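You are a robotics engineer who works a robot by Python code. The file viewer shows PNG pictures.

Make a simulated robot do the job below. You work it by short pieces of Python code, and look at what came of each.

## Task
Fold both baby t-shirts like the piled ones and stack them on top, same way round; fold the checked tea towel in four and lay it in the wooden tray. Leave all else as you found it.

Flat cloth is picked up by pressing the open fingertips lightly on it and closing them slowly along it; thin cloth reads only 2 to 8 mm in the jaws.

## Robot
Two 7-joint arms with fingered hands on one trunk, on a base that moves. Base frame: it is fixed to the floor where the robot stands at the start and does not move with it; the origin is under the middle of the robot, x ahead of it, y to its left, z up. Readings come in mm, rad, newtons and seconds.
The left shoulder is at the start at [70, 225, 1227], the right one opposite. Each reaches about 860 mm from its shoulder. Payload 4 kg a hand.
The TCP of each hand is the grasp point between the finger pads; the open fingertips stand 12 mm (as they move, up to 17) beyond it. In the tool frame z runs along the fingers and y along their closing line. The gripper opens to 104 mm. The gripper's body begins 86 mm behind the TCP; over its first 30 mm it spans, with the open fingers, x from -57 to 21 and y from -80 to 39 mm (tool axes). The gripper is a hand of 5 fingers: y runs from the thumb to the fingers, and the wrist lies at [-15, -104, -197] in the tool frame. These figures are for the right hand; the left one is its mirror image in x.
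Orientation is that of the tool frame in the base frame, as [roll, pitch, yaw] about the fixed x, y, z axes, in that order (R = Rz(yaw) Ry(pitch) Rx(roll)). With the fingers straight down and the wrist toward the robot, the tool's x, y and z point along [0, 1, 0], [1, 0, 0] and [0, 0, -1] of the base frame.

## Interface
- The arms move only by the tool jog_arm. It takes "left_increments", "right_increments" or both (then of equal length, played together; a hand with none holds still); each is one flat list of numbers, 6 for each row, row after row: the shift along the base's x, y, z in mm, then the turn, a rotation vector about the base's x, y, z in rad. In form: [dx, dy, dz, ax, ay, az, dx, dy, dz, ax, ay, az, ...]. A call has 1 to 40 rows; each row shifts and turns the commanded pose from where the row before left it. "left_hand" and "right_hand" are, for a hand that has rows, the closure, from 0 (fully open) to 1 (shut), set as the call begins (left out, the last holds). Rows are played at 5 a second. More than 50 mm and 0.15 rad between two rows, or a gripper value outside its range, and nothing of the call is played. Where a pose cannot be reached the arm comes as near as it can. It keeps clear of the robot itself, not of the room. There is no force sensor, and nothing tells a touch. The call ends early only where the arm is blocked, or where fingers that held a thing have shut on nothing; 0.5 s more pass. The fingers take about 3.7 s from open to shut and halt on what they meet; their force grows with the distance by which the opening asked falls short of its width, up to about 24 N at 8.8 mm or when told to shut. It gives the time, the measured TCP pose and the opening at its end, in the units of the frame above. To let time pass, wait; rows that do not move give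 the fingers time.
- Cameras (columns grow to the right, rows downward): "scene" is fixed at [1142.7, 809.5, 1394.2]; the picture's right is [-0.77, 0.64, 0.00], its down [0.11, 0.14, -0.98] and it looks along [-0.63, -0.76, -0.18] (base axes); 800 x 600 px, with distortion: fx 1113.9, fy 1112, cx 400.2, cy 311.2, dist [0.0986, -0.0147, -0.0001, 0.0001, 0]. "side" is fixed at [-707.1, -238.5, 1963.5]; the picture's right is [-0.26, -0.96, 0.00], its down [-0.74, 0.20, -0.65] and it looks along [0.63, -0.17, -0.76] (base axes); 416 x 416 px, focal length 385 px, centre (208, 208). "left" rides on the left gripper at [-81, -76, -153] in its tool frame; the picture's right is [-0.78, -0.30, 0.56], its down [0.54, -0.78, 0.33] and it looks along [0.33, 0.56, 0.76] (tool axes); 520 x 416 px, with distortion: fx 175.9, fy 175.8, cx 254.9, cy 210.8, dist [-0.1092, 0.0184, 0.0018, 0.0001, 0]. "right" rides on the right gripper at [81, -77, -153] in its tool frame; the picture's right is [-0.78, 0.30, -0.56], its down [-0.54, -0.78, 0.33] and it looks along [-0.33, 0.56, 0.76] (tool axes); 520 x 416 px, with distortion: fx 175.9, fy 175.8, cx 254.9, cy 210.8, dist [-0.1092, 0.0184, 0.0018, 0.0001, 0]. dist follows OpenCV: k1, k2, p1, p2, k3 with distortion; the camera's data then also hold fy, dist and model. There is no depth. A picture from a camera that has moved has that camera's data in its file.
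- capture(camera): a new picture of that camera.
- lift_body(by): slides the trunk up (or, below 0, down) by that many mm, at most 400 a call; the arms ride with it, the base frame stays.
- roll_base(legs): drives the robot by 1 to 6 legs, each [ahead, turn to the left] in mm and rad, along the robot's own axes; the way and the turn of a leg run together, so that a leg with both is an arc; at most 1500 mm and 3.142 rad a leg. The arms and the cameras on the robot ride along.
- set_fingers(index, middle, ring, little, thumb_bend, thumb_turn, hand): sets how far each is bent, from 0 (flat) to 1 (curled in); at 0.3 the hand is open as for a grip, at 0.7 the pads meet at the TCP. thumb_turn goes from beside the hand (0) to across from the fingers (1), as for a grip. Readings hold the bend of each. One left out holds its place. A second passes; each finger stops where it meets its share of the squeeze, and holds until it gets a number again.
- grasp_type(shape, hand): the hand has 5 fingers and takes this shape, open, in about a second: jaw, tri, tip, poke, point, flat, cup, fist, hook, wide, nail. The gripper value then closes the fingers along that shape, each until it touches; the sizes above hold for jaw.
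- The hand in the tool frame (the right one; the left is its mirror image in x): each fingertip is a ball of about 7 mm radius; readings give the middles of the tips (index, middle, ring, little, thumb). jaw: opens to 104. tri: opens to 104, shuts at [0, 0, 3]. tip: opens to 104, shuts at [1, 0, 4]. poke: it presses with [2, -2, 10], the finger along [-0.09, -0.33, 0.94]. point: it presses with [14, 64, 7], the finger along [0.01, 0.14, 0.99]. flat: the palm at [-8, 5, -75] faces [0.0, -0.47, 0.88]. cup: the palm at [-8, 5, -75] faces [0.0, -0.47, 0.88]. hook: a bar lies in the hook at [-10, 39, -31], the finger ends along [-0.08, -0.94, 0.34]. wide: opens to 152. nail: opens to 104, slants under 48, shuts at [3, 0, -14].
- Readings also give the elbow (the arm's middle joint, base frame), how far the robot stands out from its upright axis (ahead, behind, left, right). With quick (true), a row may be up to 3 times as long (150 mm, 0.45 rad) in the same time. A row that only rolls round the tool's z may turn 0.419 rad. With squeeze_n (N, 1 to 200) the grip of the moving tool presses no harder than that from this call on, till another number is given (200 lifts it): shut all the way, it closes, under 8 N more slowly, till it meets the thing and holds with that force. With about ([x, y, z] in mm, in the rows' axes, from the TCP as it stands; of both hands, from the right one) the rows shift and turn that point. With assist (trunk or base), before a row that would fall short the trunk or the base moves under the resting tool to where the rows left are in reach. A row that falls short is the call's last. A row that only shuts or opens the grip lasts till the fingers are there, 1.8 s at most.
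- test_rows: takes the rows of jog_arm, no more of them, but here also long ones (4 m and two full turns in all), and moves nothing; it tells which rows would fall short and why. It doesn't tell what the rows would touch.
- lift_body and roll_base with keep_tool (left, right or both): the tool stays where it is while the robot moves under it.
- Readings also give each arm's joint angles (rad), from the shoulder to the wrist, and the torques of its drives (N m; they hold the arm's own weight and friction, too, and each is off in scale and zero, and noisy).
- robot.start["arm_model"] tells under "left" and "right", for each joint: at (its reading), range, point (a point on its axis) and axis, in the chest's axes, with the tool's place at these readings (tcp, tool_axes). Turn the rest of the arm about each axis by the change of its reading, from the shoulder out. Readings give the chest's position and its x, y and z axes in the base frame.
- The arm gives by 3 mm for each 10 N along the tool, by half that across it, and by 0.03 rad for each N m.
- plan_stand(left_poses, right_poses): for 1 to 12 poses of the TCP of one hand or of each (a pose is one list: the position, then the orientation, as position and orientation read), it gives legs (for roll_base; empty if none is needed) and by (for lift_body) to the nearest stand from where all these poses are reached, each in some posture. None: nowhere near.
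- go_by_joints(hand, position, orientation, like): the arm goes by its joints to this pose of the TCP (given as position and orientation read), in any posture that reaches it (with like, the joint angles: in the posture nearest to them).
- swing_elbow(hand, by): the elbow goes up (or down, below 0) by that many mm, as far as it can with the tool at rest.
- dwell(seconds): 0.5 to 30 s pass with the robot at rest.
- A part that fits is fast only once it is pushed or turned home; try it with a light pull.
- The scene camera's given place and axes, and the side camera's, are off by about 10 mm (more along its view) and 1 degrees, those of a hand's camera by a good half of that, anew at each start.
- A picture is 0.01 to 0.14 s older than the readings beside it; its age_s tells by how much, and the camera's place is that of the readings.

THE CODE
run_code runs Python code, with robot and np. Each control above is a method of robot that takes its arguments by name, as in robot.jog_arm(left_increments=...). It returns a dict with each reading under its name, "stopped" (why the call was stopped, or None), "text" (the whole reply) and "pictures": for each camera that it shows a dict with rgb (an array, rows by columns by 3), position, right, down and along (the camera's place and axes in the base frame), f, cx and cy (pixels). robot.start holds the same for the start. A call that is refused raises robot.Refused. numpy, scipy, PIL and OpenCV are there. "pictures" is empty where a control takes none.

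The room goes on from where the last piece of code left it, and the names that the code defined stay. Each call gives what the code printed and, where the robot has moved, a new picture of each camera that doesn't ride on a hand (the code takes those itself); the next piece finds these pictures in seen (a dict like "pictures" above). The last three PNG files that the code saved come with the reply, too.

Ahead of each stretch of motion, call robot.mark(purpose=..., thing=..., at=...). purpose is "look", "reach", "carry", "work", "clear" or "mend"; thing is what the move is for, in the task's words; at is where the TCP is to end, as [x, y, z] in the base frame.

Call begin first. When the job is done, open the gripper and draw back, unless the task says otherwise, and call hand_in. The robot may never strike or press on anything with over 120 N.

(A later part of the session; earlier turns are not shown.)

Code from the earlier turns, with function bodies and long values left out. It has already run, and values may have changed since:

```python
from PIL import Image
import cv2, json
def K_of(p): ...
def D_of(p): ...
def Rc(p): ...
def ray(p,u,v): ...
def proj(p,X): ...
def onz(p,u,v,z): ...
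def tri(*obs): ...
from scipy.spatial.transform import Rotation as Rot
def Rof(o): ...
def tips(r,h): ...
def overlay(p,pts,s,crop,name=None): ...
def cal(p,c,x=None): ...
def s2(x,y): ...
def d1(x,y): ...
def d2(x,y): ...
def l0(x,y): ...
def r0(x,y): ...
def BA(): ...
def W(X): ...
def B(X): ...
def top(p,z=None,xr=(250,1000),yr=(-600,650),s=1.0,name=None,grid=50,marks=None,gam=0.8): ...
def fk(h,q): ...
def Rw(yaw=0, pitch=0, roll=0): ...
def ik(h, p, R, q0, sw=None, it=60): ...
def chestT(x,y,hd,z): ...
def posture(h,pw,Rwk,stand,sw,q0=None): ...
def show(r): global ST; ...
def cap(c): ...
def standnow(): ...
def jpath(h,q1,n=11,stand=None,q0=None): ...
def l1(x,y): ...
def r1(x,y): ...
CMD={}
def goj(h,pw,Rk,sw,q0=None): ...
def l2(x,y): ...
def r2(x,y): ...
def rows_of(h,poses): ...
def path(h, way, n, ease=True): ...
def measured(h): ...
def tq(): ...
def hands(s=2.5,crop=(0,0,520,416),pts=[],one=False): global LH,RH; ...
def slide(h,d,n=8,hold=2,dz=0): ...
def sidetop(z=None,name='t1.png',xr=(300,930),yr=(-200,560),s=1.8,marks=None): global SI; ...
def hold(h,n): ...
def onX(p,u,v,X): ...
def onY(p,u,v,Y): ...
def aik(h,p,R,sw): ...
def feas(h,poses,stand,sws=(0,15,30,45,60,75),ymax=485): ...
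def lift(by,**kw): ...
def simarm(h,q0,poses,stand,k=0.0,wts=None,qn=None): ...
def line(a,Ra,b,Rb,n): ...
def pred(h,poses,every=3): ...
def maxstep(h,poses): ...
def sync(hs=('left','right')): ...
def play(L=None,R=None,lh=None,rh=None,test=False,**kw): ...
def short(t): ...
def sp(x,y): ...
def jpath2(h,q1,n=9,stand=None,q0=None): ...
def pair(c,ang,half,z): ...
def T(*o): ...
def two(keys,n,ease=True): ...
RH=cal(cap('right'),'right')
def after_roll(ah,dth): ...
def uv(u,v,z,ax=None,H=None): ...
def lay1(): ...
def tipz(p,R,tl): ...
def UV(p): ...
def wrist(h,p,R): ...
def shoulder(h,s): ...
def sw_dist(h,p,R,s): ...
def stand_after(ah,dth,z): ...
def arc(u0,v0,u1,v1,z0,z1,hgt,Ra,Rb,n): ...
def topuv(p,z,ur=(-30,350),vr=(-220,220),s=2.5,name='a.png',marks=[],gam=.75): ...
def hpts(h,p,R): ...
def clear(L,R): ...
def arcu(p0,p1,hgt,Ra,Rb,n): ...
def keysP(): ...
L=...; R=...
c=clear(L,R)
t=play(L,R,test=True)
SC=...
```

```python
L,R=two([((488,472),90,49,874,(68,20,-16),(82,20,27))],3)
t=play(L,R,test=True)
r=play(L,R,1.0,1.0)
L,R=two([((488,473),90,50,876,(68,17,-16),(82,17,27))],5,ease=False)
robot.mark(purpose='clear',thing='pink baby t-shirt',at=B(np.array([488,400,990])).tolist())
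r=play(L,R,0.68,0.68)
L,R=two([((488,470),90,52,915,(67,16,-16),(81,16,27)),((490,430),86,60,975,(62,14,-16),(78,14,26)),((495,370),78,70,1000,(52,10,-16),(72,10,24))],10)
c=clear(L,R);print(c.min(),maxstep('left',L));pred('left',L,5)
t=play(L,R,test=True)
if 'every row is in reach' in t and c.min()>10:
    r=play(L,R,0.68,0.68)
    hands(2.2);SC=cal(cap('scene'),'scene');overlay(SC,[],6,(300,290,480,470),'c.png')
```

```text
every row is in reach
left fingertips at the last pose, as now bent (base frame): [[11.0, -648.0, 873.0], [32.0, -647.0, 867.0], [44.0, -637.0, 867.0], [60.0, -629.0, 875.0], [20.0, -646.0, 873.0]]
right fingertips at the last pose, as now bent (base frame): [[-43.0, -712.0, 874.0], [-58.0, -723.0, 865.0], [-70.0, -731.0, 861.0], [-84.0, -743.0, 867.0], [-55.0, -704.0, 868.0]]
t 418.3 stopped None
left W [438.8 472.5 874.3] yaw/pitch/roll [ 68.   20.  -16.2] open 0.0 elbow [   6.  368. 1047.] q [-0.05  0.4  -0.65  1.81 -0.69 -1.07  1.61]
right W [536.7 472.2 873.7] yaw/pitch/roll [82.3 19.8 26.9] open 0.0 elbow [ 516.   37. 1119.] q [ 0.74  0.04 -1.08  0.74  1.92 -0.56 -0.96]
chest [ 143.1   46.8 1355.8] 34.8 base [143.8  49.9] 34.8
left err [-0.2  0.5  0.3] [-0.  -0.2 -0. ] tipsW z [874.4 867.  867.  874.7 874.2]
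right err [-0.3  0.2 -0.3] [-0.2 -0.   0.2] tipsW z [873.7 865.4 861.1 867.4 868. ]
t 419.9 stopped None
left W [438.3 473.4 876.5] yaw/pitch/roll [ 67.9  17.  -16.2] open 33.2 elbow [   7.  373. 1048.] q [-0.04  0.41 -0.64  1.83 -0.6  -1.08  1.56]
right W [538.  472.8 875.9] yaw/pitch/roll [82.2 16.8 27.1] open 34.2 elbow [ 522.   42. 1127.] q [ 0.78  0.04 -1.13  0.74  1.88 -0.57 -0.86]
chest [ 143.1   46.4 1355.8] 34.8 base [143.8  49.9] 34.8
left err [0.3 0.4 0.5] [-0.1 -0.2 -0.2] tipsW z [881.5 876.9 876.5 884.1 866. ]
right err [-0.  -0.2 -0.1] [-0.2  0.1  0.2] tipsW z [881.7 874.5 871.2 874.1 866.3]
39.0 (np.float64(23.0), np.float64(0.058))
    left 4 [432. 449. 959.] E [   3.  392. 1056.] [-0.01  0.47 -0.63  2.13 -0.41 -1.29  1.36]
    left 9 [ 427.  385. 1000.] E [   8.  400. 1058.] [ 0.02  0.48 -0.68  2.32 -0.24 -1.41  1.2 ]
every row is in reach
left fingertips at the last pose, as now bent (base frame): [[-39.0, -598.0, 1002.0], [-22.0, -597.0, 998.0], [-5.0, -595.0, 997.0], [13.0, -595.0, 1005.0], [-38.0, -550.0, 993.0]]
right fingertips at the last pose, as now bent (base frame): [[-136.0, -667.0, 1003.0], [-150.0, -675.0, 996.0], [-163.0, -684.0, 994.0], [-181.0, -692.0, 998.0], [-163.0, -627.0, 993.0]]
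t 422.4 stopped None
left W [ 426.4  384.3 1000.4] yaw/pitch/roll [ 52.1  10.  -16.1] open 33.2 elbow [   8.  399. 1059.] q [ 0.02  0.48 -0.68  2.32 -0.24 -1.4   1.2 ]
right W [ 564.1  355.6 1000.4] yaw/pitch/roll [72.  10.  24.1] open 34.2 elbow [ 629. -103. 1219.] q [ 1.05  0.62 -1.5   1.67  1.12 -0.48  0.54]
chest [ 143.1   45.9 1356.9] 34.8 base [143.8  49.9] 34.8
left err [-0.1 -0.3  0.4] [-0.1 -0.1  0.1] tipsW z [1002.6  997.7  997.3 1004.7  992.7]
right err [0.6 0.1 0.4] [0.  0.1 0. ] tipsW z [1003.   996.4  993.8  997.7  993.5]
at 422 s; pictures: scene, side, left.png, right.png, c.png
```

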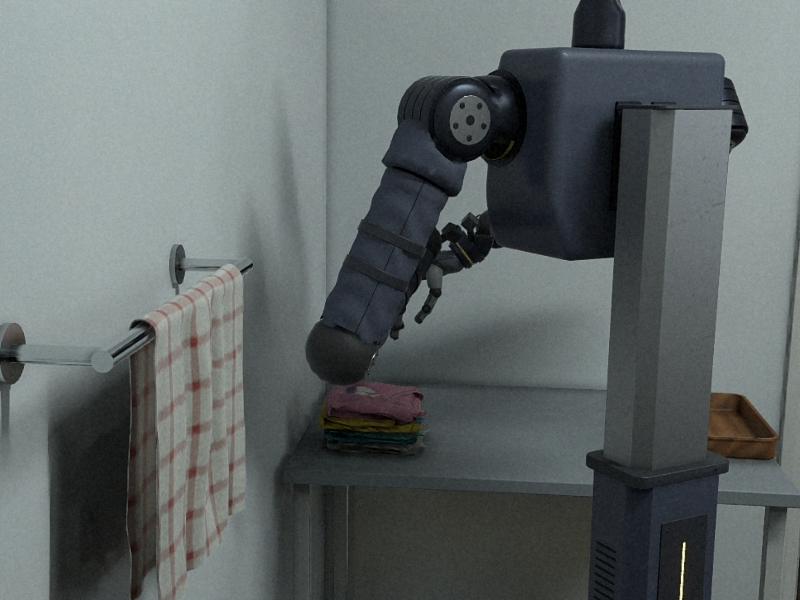

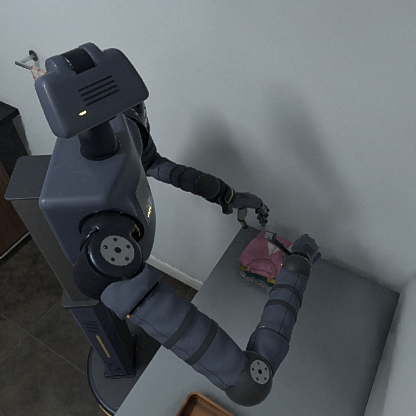

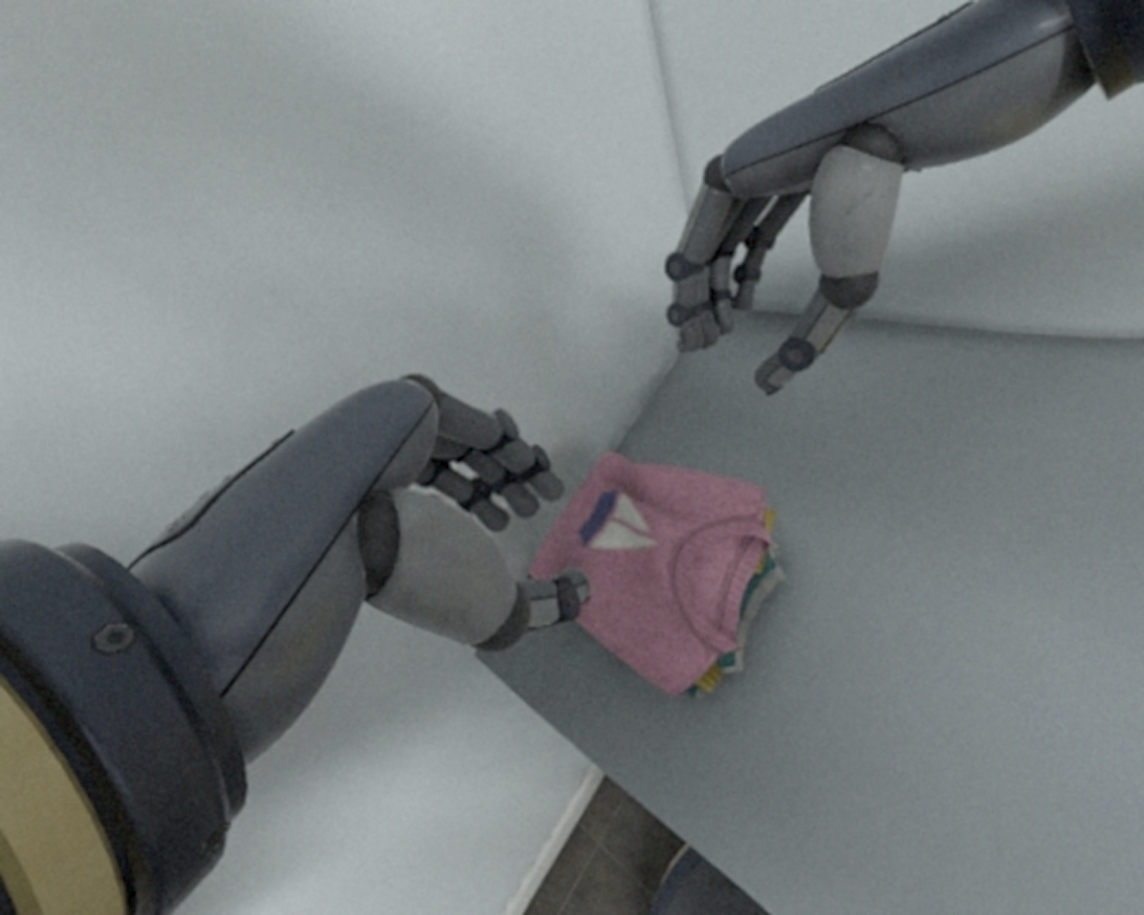

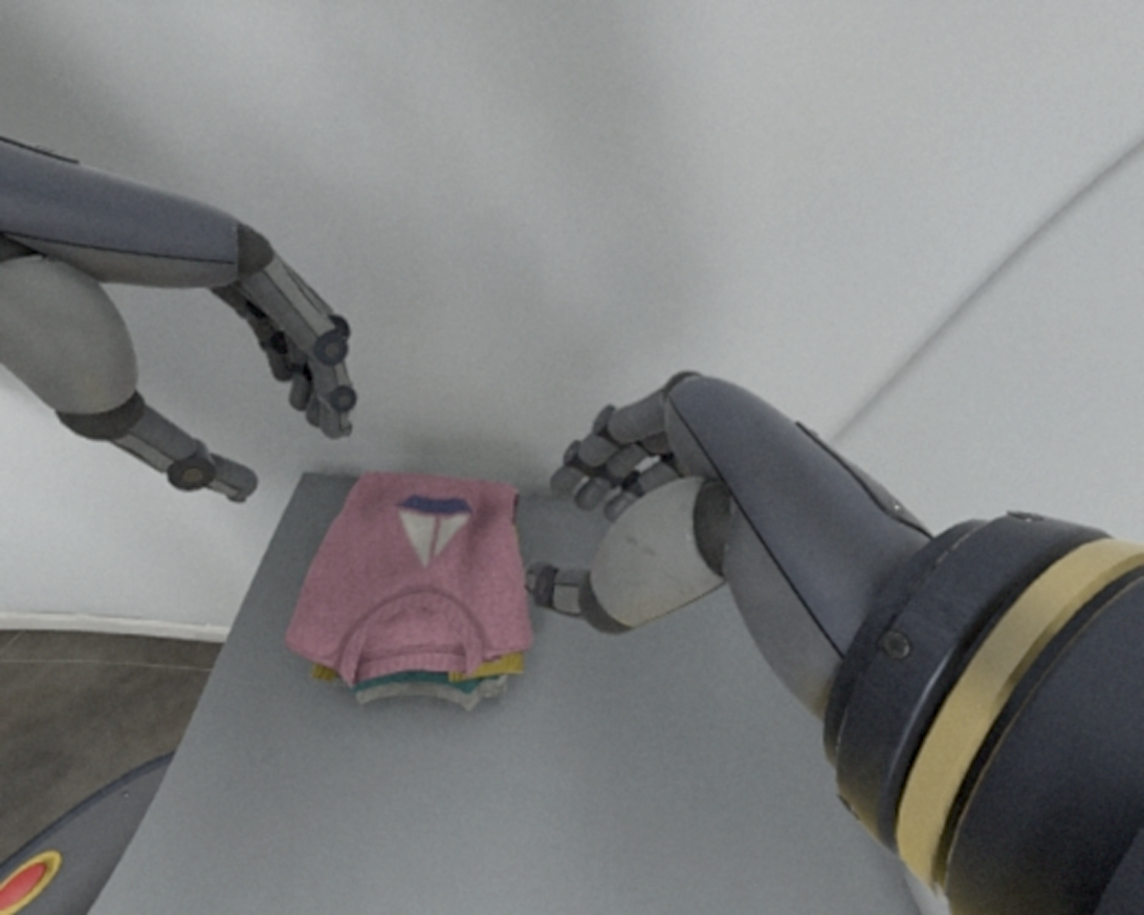

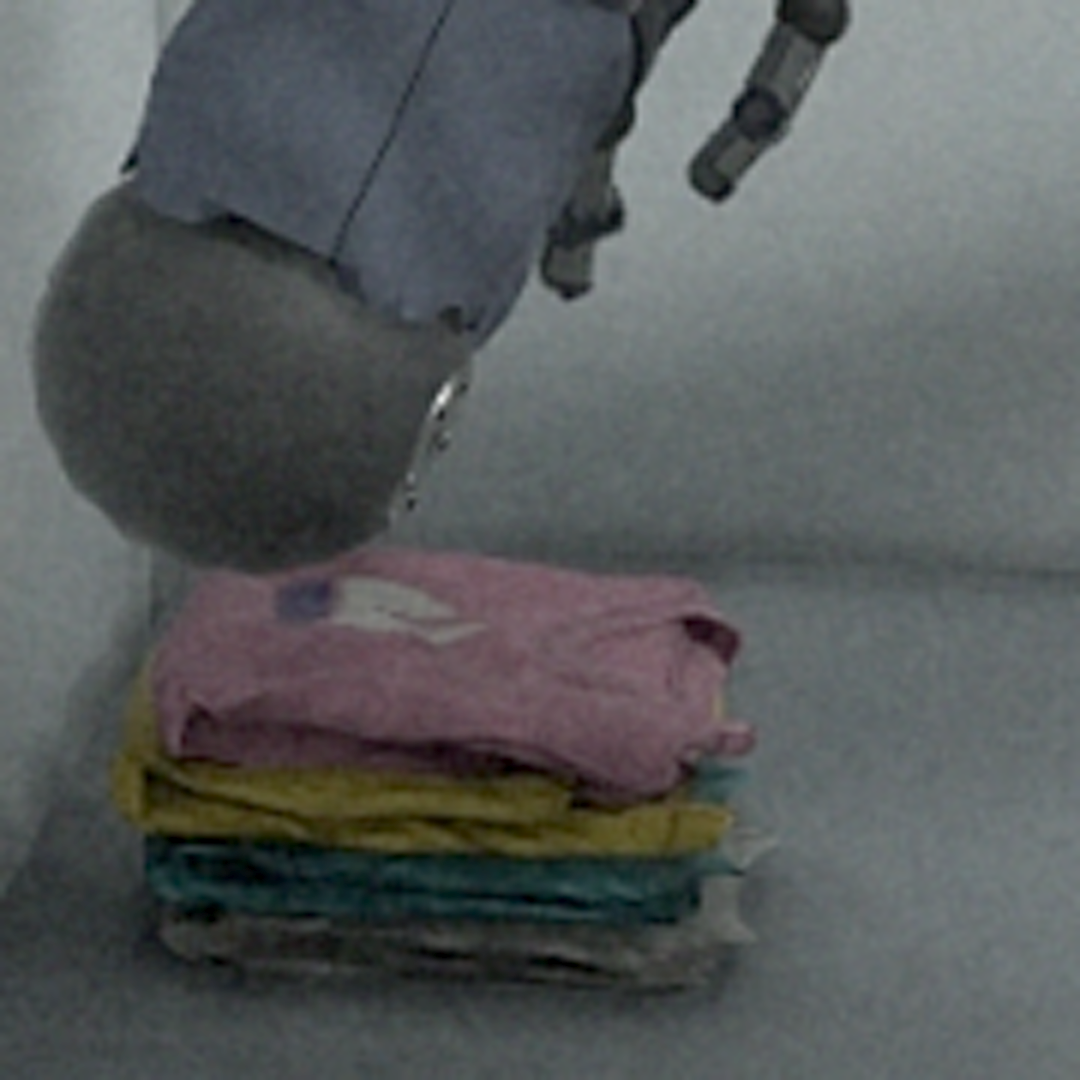

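```python
a=top(RH,868,xr=(370,610),yr=(280,530),s=2.6);b=top(LH,868,xr=(370,610),yr=(280,530),s=2.6);Image.fromarray(np.hstack([b,a])).save('a.png')
overlay(SC,[],3,(0,230,290,600),'b.png');SI=cal(cap('side'),'side');overlay(SI,[],7,(0,30,160,170),'c.png');
print(W(SC['position']),W(SI['position']))
```

```text
[-1398.086   211.501  1386.471] [ 681.505 -330.094 1964.449]
at 422 s; pictures: a.png, b.png, c.png
```

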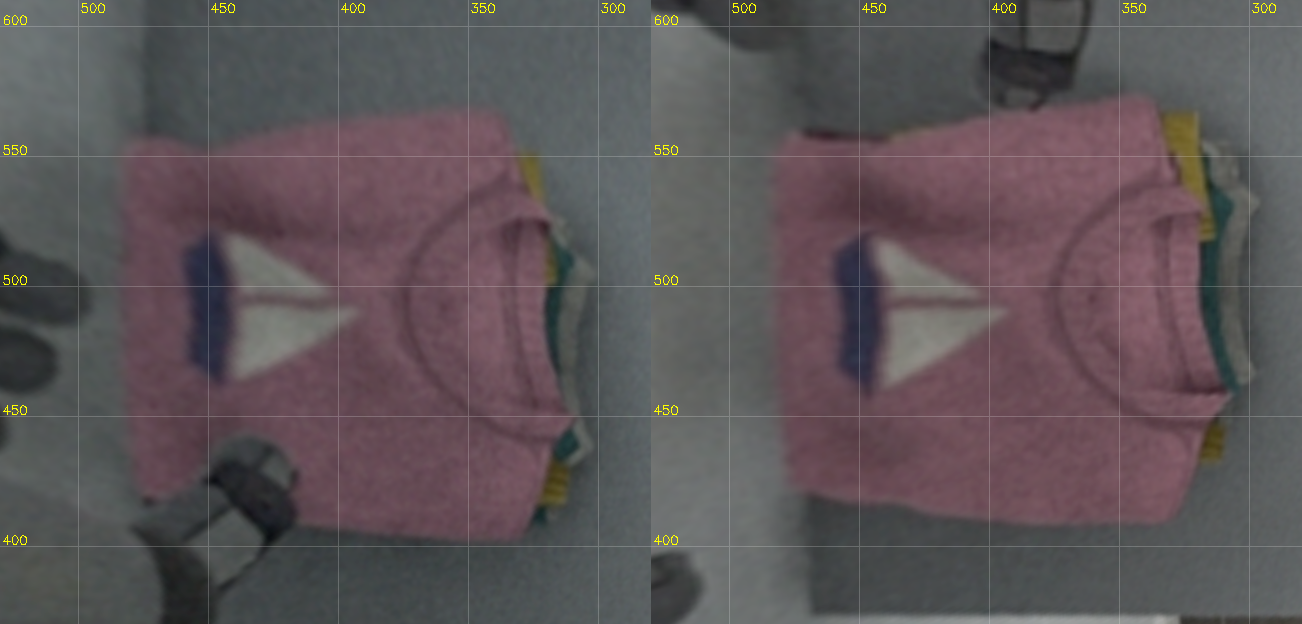

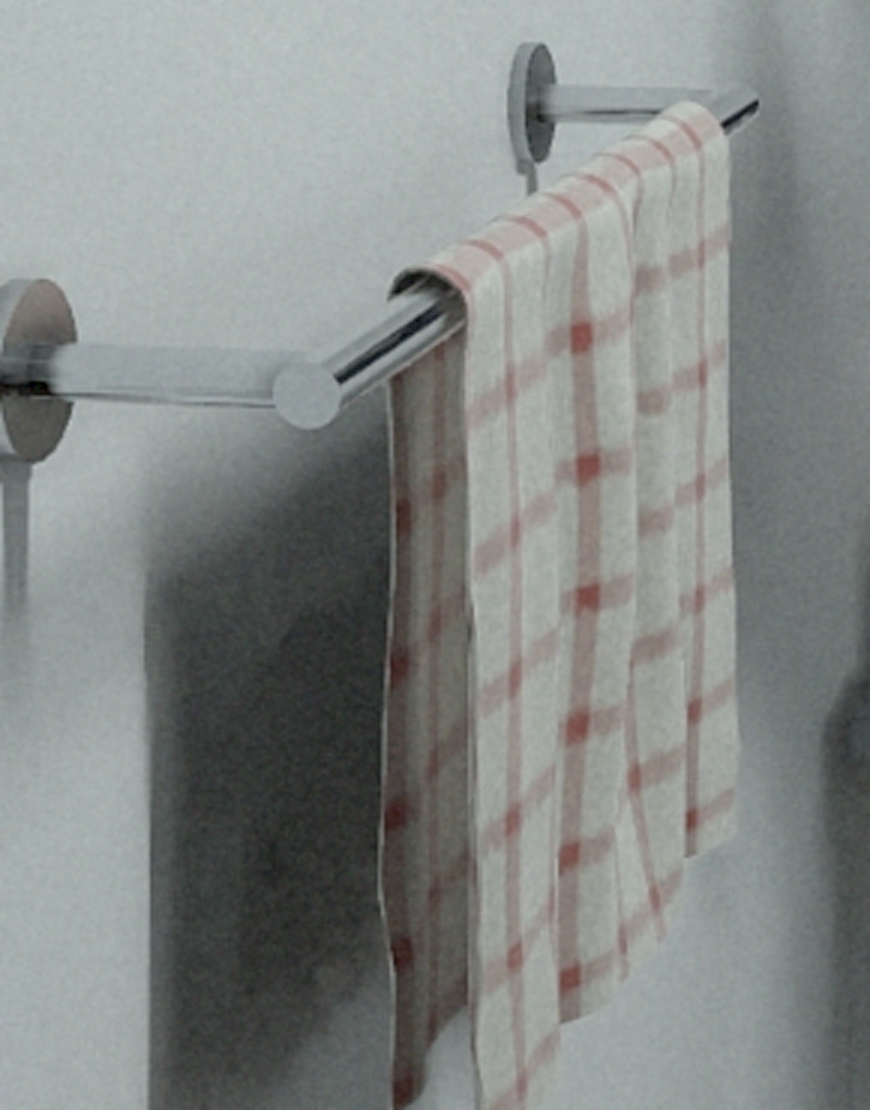

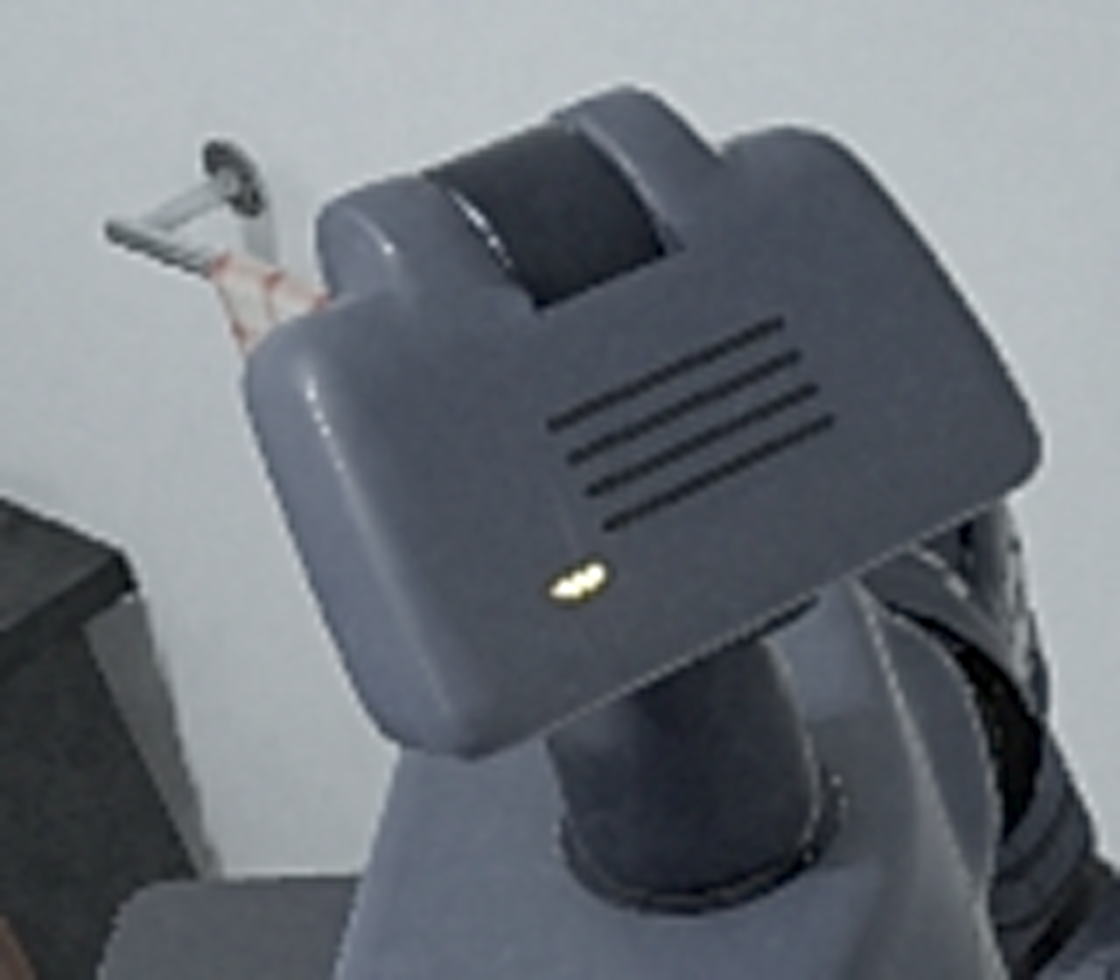

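```python
def front(p,Y,xr=(-720,-130),zr=(860,1270),s=2.0,name=None,gam=.8,marks=[]):
    xs=np.arange(xr[0],xr[1],1/s);zs=np.arange(zr[1],zr[0],-1/s)
    X,Z=np.meshgrid(xs,zs);Q=B(np.stack([X.ravel(),np.full(X.size,Y),Z.ravel()],1))
    c=(Q-np.array(p['position']))@Rc(p).T
    x=c[:,0]/c[:,2];y=c[:,1]/c[:,2];r2=x*x+y*y;k=D_of(p);g=1+k[0]*r2+k[1]*r2*r2
    xd=x*g+2*k[2]*x*y+k[3]*(r2+2*x*x);yd=y*g+k[2]*(r2+2*y*y)+2*k[3]*x*y
    u=p['f']*xd+p['cx'];v=p.get('fy',p['f'])*yd+p['cy'];u[(c[:,2]<1)|(r2>(7 if p['f']<200 else 1.5))]=-10
    im=cv2.remap(np.asarray(p['rgb']),u.reshape(X.shape).astype(np.float32),v.reshape(X.shape).astype(np.float32),cv2.INTER_CUBIC)
    im=np.clip((im/255.)**gam*255,0,255).astype(np.uint8);o=im.copy()
    gx=range(int(np.ceil(xr[0]/50))*50,xr[1],50);gz=range(int(np.ceil(zr[0]/50))*50,zr[1],50)
    for g_ in gz: cv2.line(o,(0,int((zr[1]-g_)*s)),(im.shape[1],int((zr[1]-g_)*s)),(255,255,255),1)
    for g_ in gx: cv2.line(o,(int((g_-xr[0])*s),0),(int((g_-xr[0])*s),im.shape[0]),(255,255,255),1)
    im=cv2.addWeighted(im,.75,o,.25,0)
    for g_ in gz: cv2.putText(im,str(g_),(2,int((zr[1]-g_)*s)-2),0,.45,(255,255,0),1)
    for g_ in gx: cv2.putText(im,str(g_),(int((g_-xr[0])*s)+2,12),0,.45,(255,255,0),1)
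    for m in marks: cv2.circle(im,(int((m[0]-xr[0])*s),int((zr[1]-m[2])*s)),4,(255,0,0),-1)
    if name: Image.fromarray(im).save(name)
    return im
P0=robot.start['pictures'];print(P0.keys())
a=overlay(P0['side'],[],2,(0,0,416,416));b=overlay(P0['scene'],[],1.3867,(0,0,800,600));Image.fromarray(np.hstack([a,b[:832]])).save('a.png')
front(SC,463,name='b.png');front(SC,487,name='c.png');
print([k for k in ST.keys()])
```

```text
dict_keys(['scene', 'right', 'left', 'side'])
['stopped', 'text', 'time', 'left_position', 'left_orientation', 'left_opening', 'left_shape', 'left_bend', 'left_fingertips', 'left_joint angles', 'left_joint torques', 'left_elbow', 'right_position', 'right_orientation', 'right_opening', 'right_shape', 'right_bend', 'right_fingertips', 'right_joint angles', 'right_joint torques', 'right_elbow', "left joints allow a turn about the tool's z of", "right joints allow a turn about the tool's z of", 'trunk travel left (down, up)', 'robot x, y, heading', 'stands out', 'chest position', 'chest axes', 'pictures']
at 422 s; pictures: a.png, b.png, c.png
```

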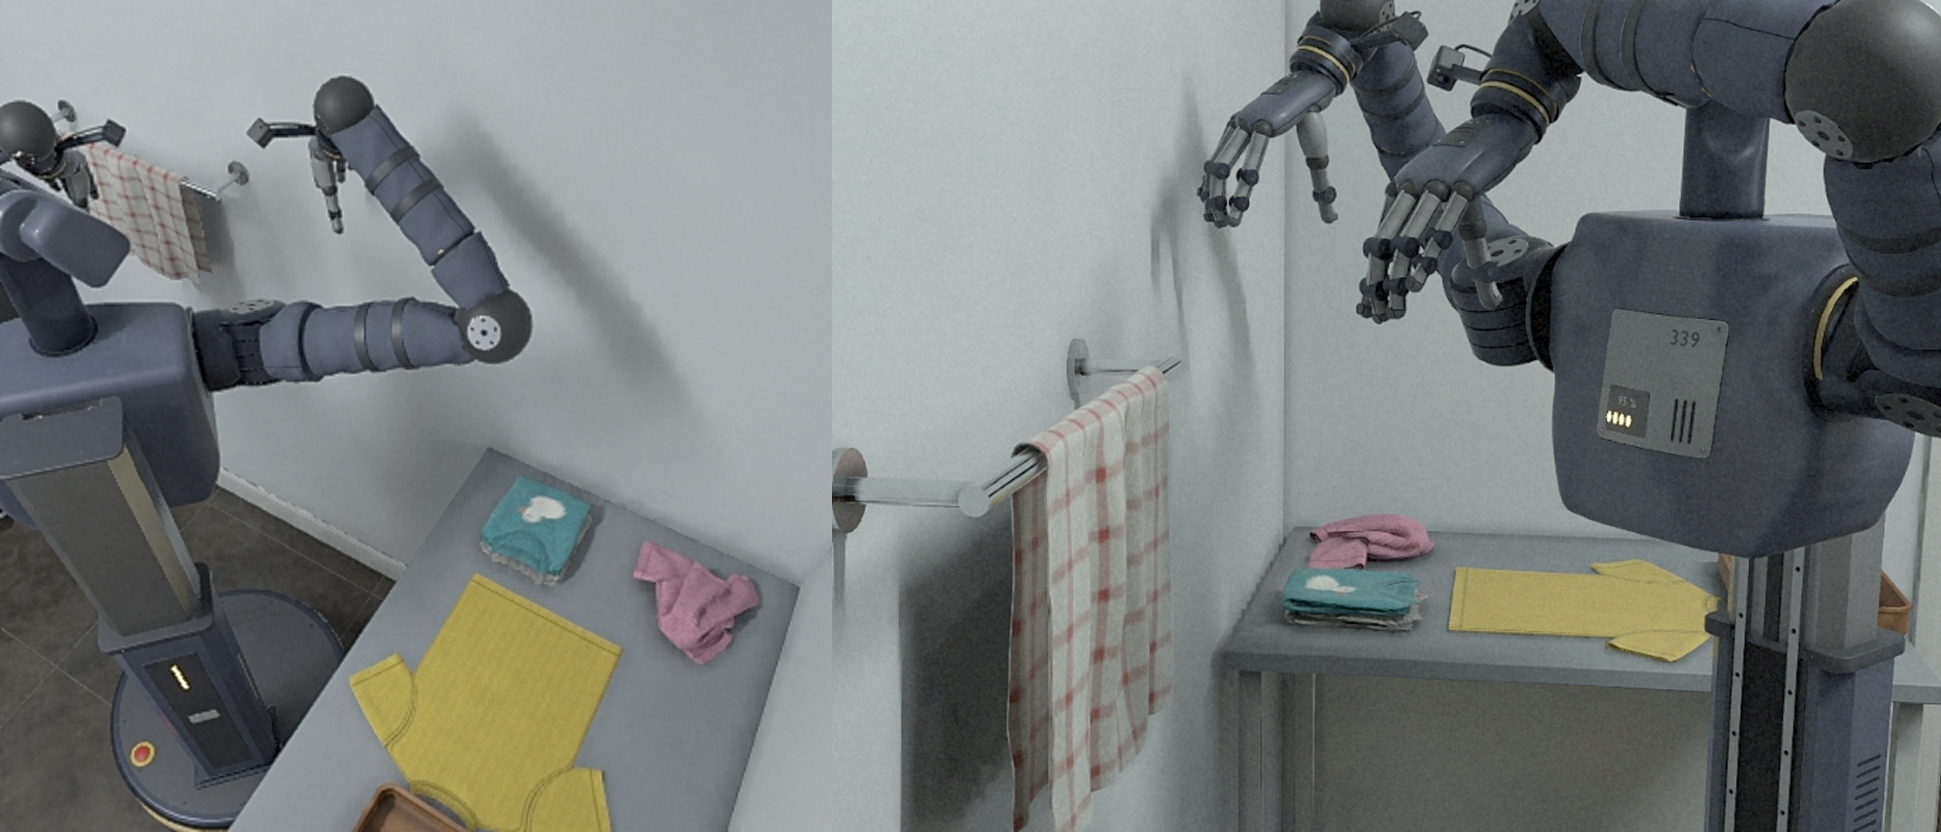

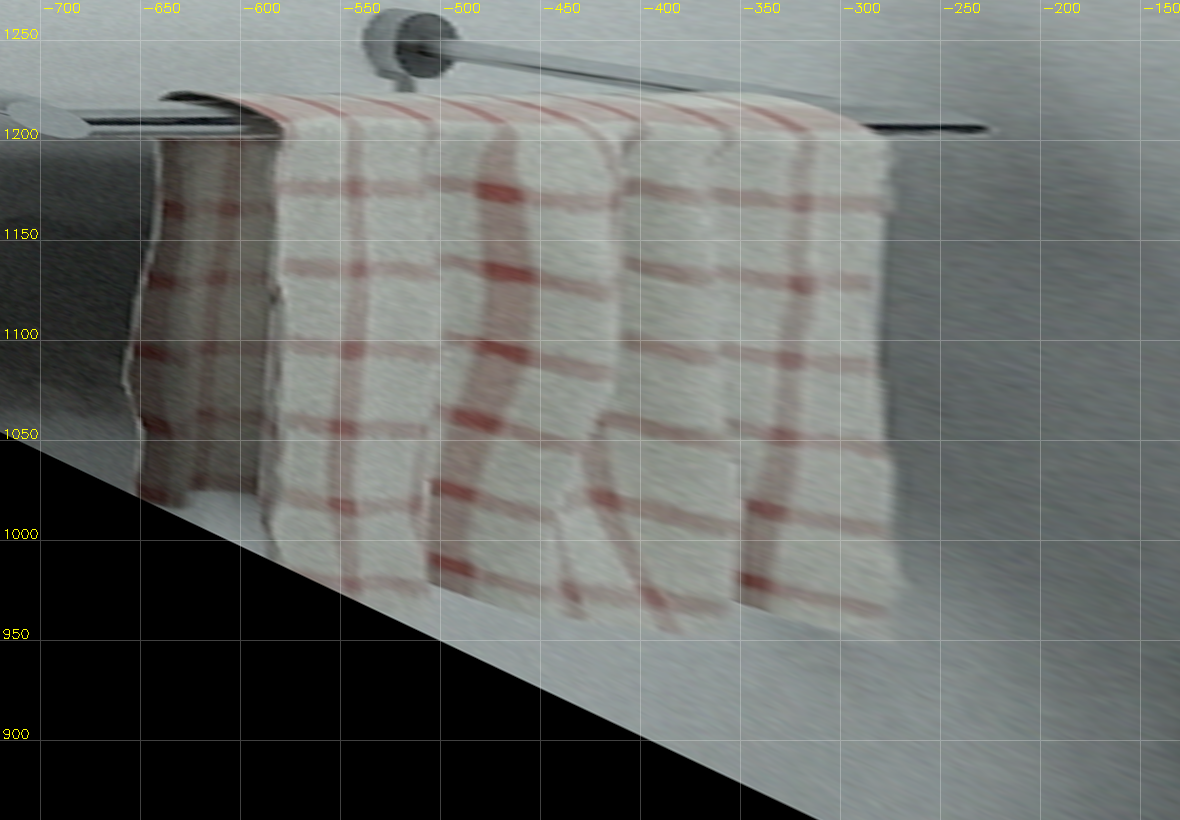

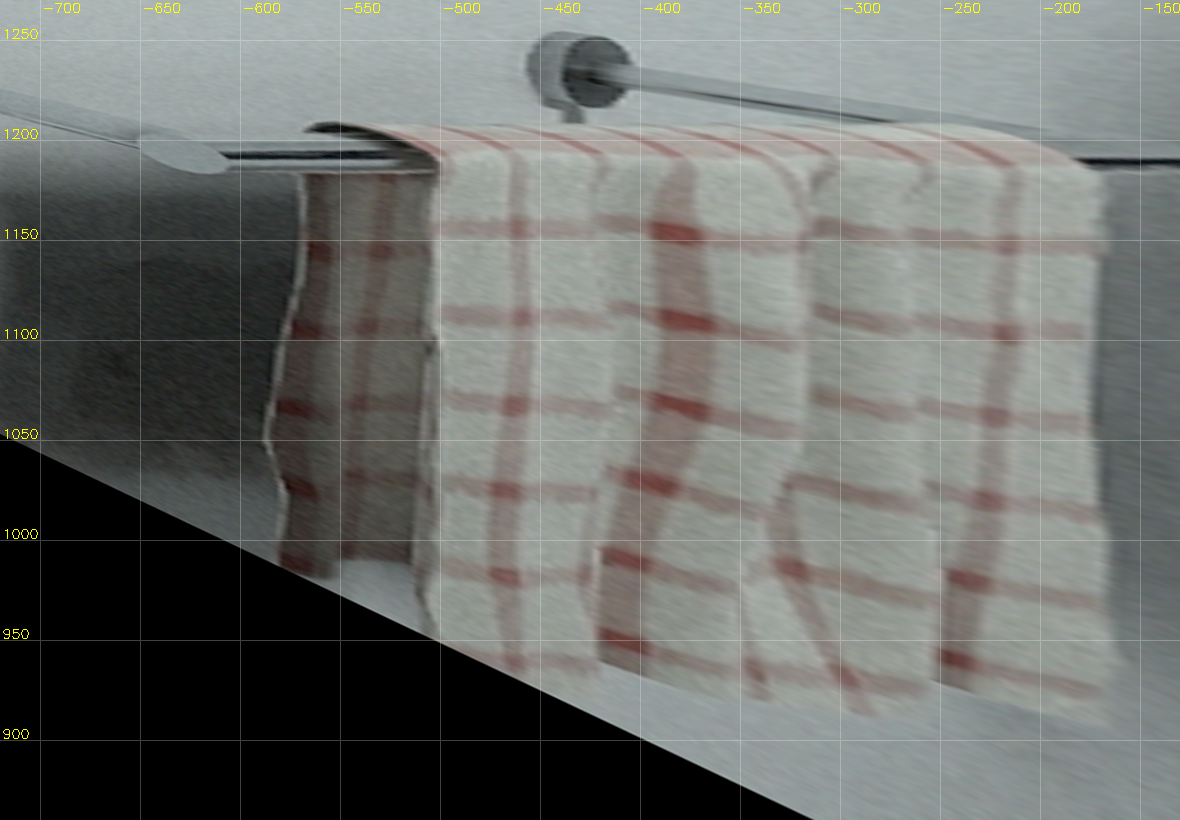

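```python
def legs_end(s,legs):
    x,y,h=s[:3]
    for a,t in legs:
        ch=a*(np.sinc(t/2/np.pi));m=np.radians(h)+t/2;x+=ch*np.cos(m);y+=ch*np.sin(m);h+=np.degrees(t)
    return (x,y,h)
s0=standnow();LEG=[[-490,0],[170,1.24]];e=legs_end(s0,LEG);print(np.round(e));sR=(e[0],e[1],e[2],s0[3]+50)
def rel(p,R,sa,sb):
    # pose given at stand sa -> the same body-relative pose at stand sb
    Rd=Rot.from_euler('z',sb[2]-sa[2],degrees=True).as_matrix()
    return Rd@(np.array(p,float)-[sa[0],sa[1],sa[3]])+[sb[0],sb[1],sb[3]],Rd@R
preL=((-555,350,1245),Rw(90,55,-3));preR=((-272,350,1245),Rw(90,55,3))
tL=rel(*preL,sR,s0);tR=rel(*preR,sR,s0);print(tL[0].round(),tR[0].round())
AL=path('left',[tL],14);AR=path('right',[tR],14)
print(maxstep('left',AL),maxstep('right',AR),clear(AL,AR).min());pred('left',AL,3);pred('right',AR,3)
for h,P,x in (('left',AL,-555),('right',AR,-272)):
    q=simarm(h,ST[h+'_joint angles'],P,s0)[-1][0]
    rl=-3 if h=='left' else 3
    G=[(np.array([x,y,z]),Rw(90,pt,rl)) for y,z,pt in [(390,1235,58),(430,1225,60),(475,1203,60),(460,1230,60),(450,1280,60),(440,1330,60),(430,1380,60),(420,1430,60),(380,1440,60),(340,1420,55)]]
    for g,o in zip(G,simarm(h,q,G,sR)): print(h,g[0],o[1].round(),o[0].round(2))
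print(ST['trunk travel left (down, up)'],ST['stands out'])
top(SI,0,xr=(-1300,500),yr=(-900,600),s=0.6,grid=200,name='a.png');
```

```text
[-205.  -84.  106.]
[ 440.  517. 1195.] [ 532.  250. 1195.]
(np.float64(21.0), np.float64(0.081)) (np.float64(19.9), np.float64(0.123)) 47.0
    left 2 [ 429.  407. 1032.] E [  -7.  423. 1074.] [ 0.02  0.58 -0.65  2.37 -0.24 -1.3   1.17]
    left 5 [ 432.  439. 1080.] E [ -31.  457. 1104.] [ 0.02  0.73 -0.58  2.42 -0.24 -1.11  1.16]
    left 8 [ 436.  474. 1132.] E [ -59.  488. 1145.] [-0.    0.9  -0.46  2.43 -0.26 -0.84  1.2 ]
    left 11 [ 439.  504. 1176.] E [ -77.  502. 1175.] [-0.05  1.01 -0.32  2.38 -0.31 -0.59  1.27]
    left 13 [ 440.  517. 1195.] E [ -83.  504. 1182.] [-0.07  1.03 -0.24  2.35 -0.35 -0.47  1.3 ]
    right 2 [ 558.  338. 1032.] E [ 611. -136. 1189.] [ 0.88  0.68 -1.31  1.94  0.5  -0.71  1.  ]
    right 5 [ 551.  312. 1080.] E [ 584. -145. 1152.] [ 0.7   0.65 -1.21  2.22 -0.02 -1.12  1.24]
    right 8 [ 542.  284. 1132.] E [ 558. -114. 1119.] [ 0.63  0.51 -1.27  2.36 -0.49 -1.56  1.26]
    right 11 [ 535.  260. 1176.] E [ 539.  -70. 1103.] [ 0.63  0.35 -1.38  2.37 -0.88 -1.86  1.16]
    right 13 [ 532.  250. 1195.] E [ 533.  -49. 1101.] [ 0.64  0.29 -1.43  2.34 -1.05 -1.96  1.1 ]
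left [-555  390 1235] [-694. -116. 1197.] [ 0.07  0.9  -0.35  2.21 -0.41 -0.4   1.26]
left [-555  430 1225] [-675.  -82. 1174.] [ 0.18  0.78 -0.41  2.07 -0.45 -0.34  1.23]
left [-555  475 1203] [-656.  -44. 1158.] [ 0.29  0.67 -0.47  1.88 -0.49 -0.27  1.21]
left [-555  460 1230] [-677.  -51. 1177.] [ 0.3   0.75 -0.49  1.98 -0.42 -0.34  1.22]
left [-555  450 1280] [-707.  -46. 1213.] [ 0.41  0.87 -0.54  2.09 -0.28 -0.46  1.22]
left [-555  440 1330] [-729.  -40. 1249.] [ 0.55  0.97 -0.58  2.17 -0.12 -0.56  1.2 ]
left [-555  430 1380] [-745.  -34. 1284.] [ 0.7   1.05 -0.61  2.23  0.05 -0.65  1.16]
left [-555  420 1430] [-755.  -28. 1315.] [ 0.87  1.09 -0.64  2.26  0.24 -0.72  1.11]
left [-555  380 1440] [-764.  -67. 1337.] [ 0.82  1.23 -0.56  2.37  0.27 -0.73  1.19]
left [-555  340 1420] [-768. -118. 1375.] [ 0.73  1.42 -0.51  2.48  0.33 -0.71  1.3 ]
right [-272  390 1235] [  36.  262. 1162.] [ 0.67  0.37 -1.39  2.26 -1.   -1.85  1.22]
right [-272  430 1225] [  52.  269. 1172.] [ 0.69  0.43 -1.36  2.16 -0.95 -1.74  1.33]
right [-272  475 1203] [  62.  274. 1179.] [ 0.71  0.46 -1.33  2.03 -0.9  -1.63  1.44]
right [-272  460 1230] [  56.  279. 1182.] [ 0.73  0.45 -1.32  2.11 -0.88 -1.68  1.36]
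right [-272  450 1280] [  42.  292. 1194.] [ 0.79  0.42 -1.26  2.21 -0.82 -1.75  1.22]
right [-272  440 1330] [  21.  308. 1209.] [ 0.87  0.37 -1.2   2.29 -0.75 -1.82  1.08]
right [-272  430 1380] [  -6.  324. 1230.] [ 0.96  0.3  -1.13  2.33 -0.68 -1.9   0.95]
right [-272  420 1430] [ -36.  339. 1259.] [ 1.07  0.22 -1.04  2.35 -0.61 -1.99  0.83]
right [-272  380 1440] [ -67.  341. 1273.] [ 1.12  0.13 -1.09  2.41 -0.67 -2.14  0.75]
right [-272  340 1420] [-101.  333. 1275.] [ 1.14  0.02 -1.15  2.46 -0.74 -2.33  0.68]
[-851.0, 89.0] [590.0, 270.0, 440.0, 470.0]
at 422 s; pictures: a.png
```

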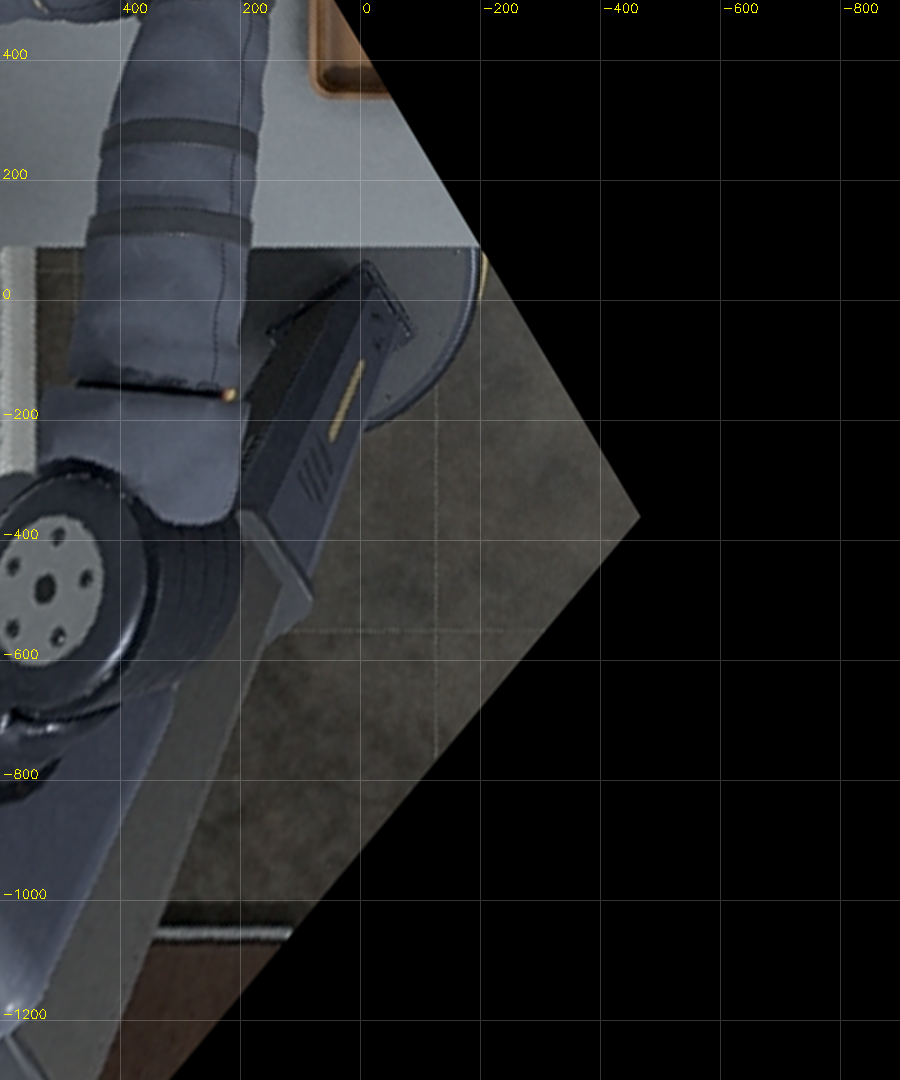

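```python
LEG=[[-540,-0.12],[50,1.27]];e=legs_end(s0,LEG);print(np.round(e));sR=(e[0],e[1],e[2],s0[3])
sv=dict(CMD)
for h in CMD: CMD[h]=rel(*sv[h],s0,sR)
print({h:CMD[h][0].round() for h in CMD})
AL=path('left',[preL],16);AR=path('right',[preR],16)
print(maxstep('left',AL),maxstep('right',AR),clear(AL,AR).min())
for h,P,x,sws in (('left',AL,-555,(None,)),('right',AR,-272,(None,50,35))):
  for sw in sws:
    q0=ST[h+'_joint angles']
    if sw is not None:
        q0,e_,E,_,_=posture(h,*CMD[h],sR,sw,q0);print('swung',E.round())
    o=simarm(h,q0,P,sR);q=o[-1][0];print(h,sw,'pre',o[-1][1].round(),q.round(2))
    rl=-3 if h=='left' else 3
    G=[(np.array([x,y,z]),Rw(90,pt,rl)) for y,z,pt in [(390,1235,58),(430,1225,60),(475,1203,60),(460,1230,60),(450,1280,60),(440,1330,60),(430,1380,60),(420,1430,60),(380,1440,60),(340,1420,55)]]
    oo=simarm(h,q,G,sR)
    for i in (2,7,9): print('   ',G[i][0],oo[i][1].round(),oo[i][0].round(2))
CMD.update(sv)
```

```text
[-297. -193.  101.]
{'left': array([-491.,  204., 1000.]), 'right': array([-408.,  317., 1000.])}
(np.float64(22.8), np.float64(0.068)) (np.float64(22.0), np.float64(0.103)) 51.0
left None pre [-764.  -82. 1137.] [ 0.45  0.73 -0.56  2.25 -0.14 -0.83  0.96]
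    [-555  475 1203] [-697.  -18. 1112.] [ 0.57  0.45 -0.58  1.73 -0.36 -0.47  1.  ]
    [-555  420 1430] [-761.   41. 1240.] [ 1.07  0.64 -0.64  2.01  0.22 -0.99  0.82]
    [-555  340 1420] [-790.    8. 1247.] [ 1.04  0.77 -0.58  2.28  0.36 -1.21  0.87]
right None pre [  45.  152. 1166.] [ 0.79  0.61 -1.13  2.37 -0.57 -1.65  1.22]
    [-272  475 1203] [  47.  157. 1174.] [ 0.83  0.62 -1.13  1.93 -0.65 -1.25  1.48]
    [-272  420 1430] [  14.  219. 1271.] [ 1.23  0.55 -0.89  2.18 -0.14 -1.6   1.02]
    [-272  340 1420] [ -11.  228. 1277.] [ 1.26  0.47 -0.88  2.39 -0.08 -1.94  0.97]
swung [  -0.  114. 1106.]
right 50 pre [ -35.   50. 1059.] [ 0.34  0.28 -0.67  2.37 -0.71 -1.31  0.77]
    [-272  475 1203] [ -27.   79. 1076.] [ 0.43  0.31 -0.58  1.93 -0.77 -0.93  1.05]
    [-272  420 1430] [ -86.  191. 1172.] [ 0.91  0.19 -0.5   2.18 -0.35 -1.48  0.55]
    [-272  340 1420] [-114.  193. 1176.] [ 0.94  0.11 -0.56  2.39 -0.4  -1.82  0.47]
swung [ -37.   82. 1075.]
right 35 pre [ -91.   -1. 1037.] [ 0.19  0.07 -0.52  2.37 -0.73 -1.13  0.56]
    [-272  475 1203] [ -83.   43. 1051.] [ 0.32  0.11 -0.39  1.93 -0.77 -0.76  0.82]
    [-272  420 1430] [-139.  169. 1148.] [ 0.83  0.02 -0.38  2.18 -0.42 -1.41  0.36]
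    [-272  340 1420] [-167.  163. 1150.] [ 0.84 -0.06 -0.46  2.39 -0.51 -1.72  0.27]
at 422 s; pictures: none, as the robot has not moved
```

```python
robot.mark(purpose='reach',thing='checked tea towel',at=B(np.array([-415,475,1203.])).tolist())
r=robot.roll_base(legs=[[-560,-0.12],[40,1.25]]);show(r);sync();print(r['text'][:300])
preL=((-555,365,1250),Rw(90,55,-3));preR=((-272,365,1250),Rw(90,55,3))
AL=path('left',[preL],15);AR=path('right',[preR],15)
print(maxstep('left',AL),maxstep('right',AR),clear(AL,AR).min());pred('left',AL,5);pred('right',AR,5)
t=play(AL,AR,test=True)
hands(2.2)
```

```text
t 428.9 stopped None
left W [-507.2  185.9 1000.4] yaw/pitch/roll [117.4  10.  -16.1] open 33.2 elbow [-696. -189. 1059.] q [ 0.01  0.48 -0.68  2.32 -0.24 -1.4   1.2 ]
right W [-422.6  298.8 1000.3] yaw/pitch/roll [137.3  10.   24.1] open 34.2 elbow [  21.  166. 1219.] q [ 1.05  0.62 -1.5   1.67  1.12 -0.48  0.53]
chest [-318.6 -213.5 1356.9] 100.0 base [-317.5 -214.6] 99.9
time: 428.9
left_position: [492.0, 222.9, 1000.4]
left_orientation: [2.96, 0.277, 1.205]
left_opening: 33.2
left_shape: jaw
left_bend: [0.57, 0.57, 0.58, 0.57, 0.57, 1.0]
left_fingertips: [[-6.0, 23.1, 3.7], [10.8, 24.4, 4.2], [27.9, 24.4, -0.3], [42.9, 27.7, -11.9], [0.0, -24.6, 3.6]]
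left_joint an
(np.float64(25.9), np.float64(0.073)) (np.float64(24.9), np.float64(0.109)) 53.0
    left 4 [-521.  239. 1074.] E [-714. -148. 1071.] [ 0.16  0.52 -0.66  2.34 -0.24 -1.33  1.1 ]
    left 9 [-541.  312. 1176.] E [-744.  -96. 1102.] [ 0.38  0.59 -0.62  2.28 -0.19 -1.1   0.98]
    left 14 [-555.  365. 1250.] E [-762.  -62. 1132.] [ 0.55  0.63 -0.61  2.15 -0.15 -0.85  0.92]
    right 4 [-378.  318. 1074.] E [  64.  126. 1197.] [ 0.87  0.75 -1.22  2.02  0.39 -0.78  1.06]
    right 9 [-317.  345. 1176.] E [  67.  113. 1183.] [ 0.78  0.75 -1.08  2.28 -0.15 -1.24  1.27]
    right 14 [-272.  365. 1250.] E [  48.  126. 1180.] [ 0.81  0.68 -1.06  2.31 -0.47 -1.52  1.26]
every row is in reach
left fingertips at the last pose, as now bent (base frame): [[659.0, 112.0, 1267.0], [672.0, 124.0, 1267.0], [682.0, 138.0, 1269.0], [688.0, 154.0, 1278.0], [643.0, 137.0, 1228.0]]
right fingertips at the last pose, as now bent (base frame): [[466.0, -77.0, 1267.0], [455.0, -90.0, 1267.0], [442.0, -100.0, 1270.0], [424.0, -105.0, 1277.0], [442.0, -61.0, 1228.0]]
at 429 s; pictures: scene, side, left.png, right.png
```

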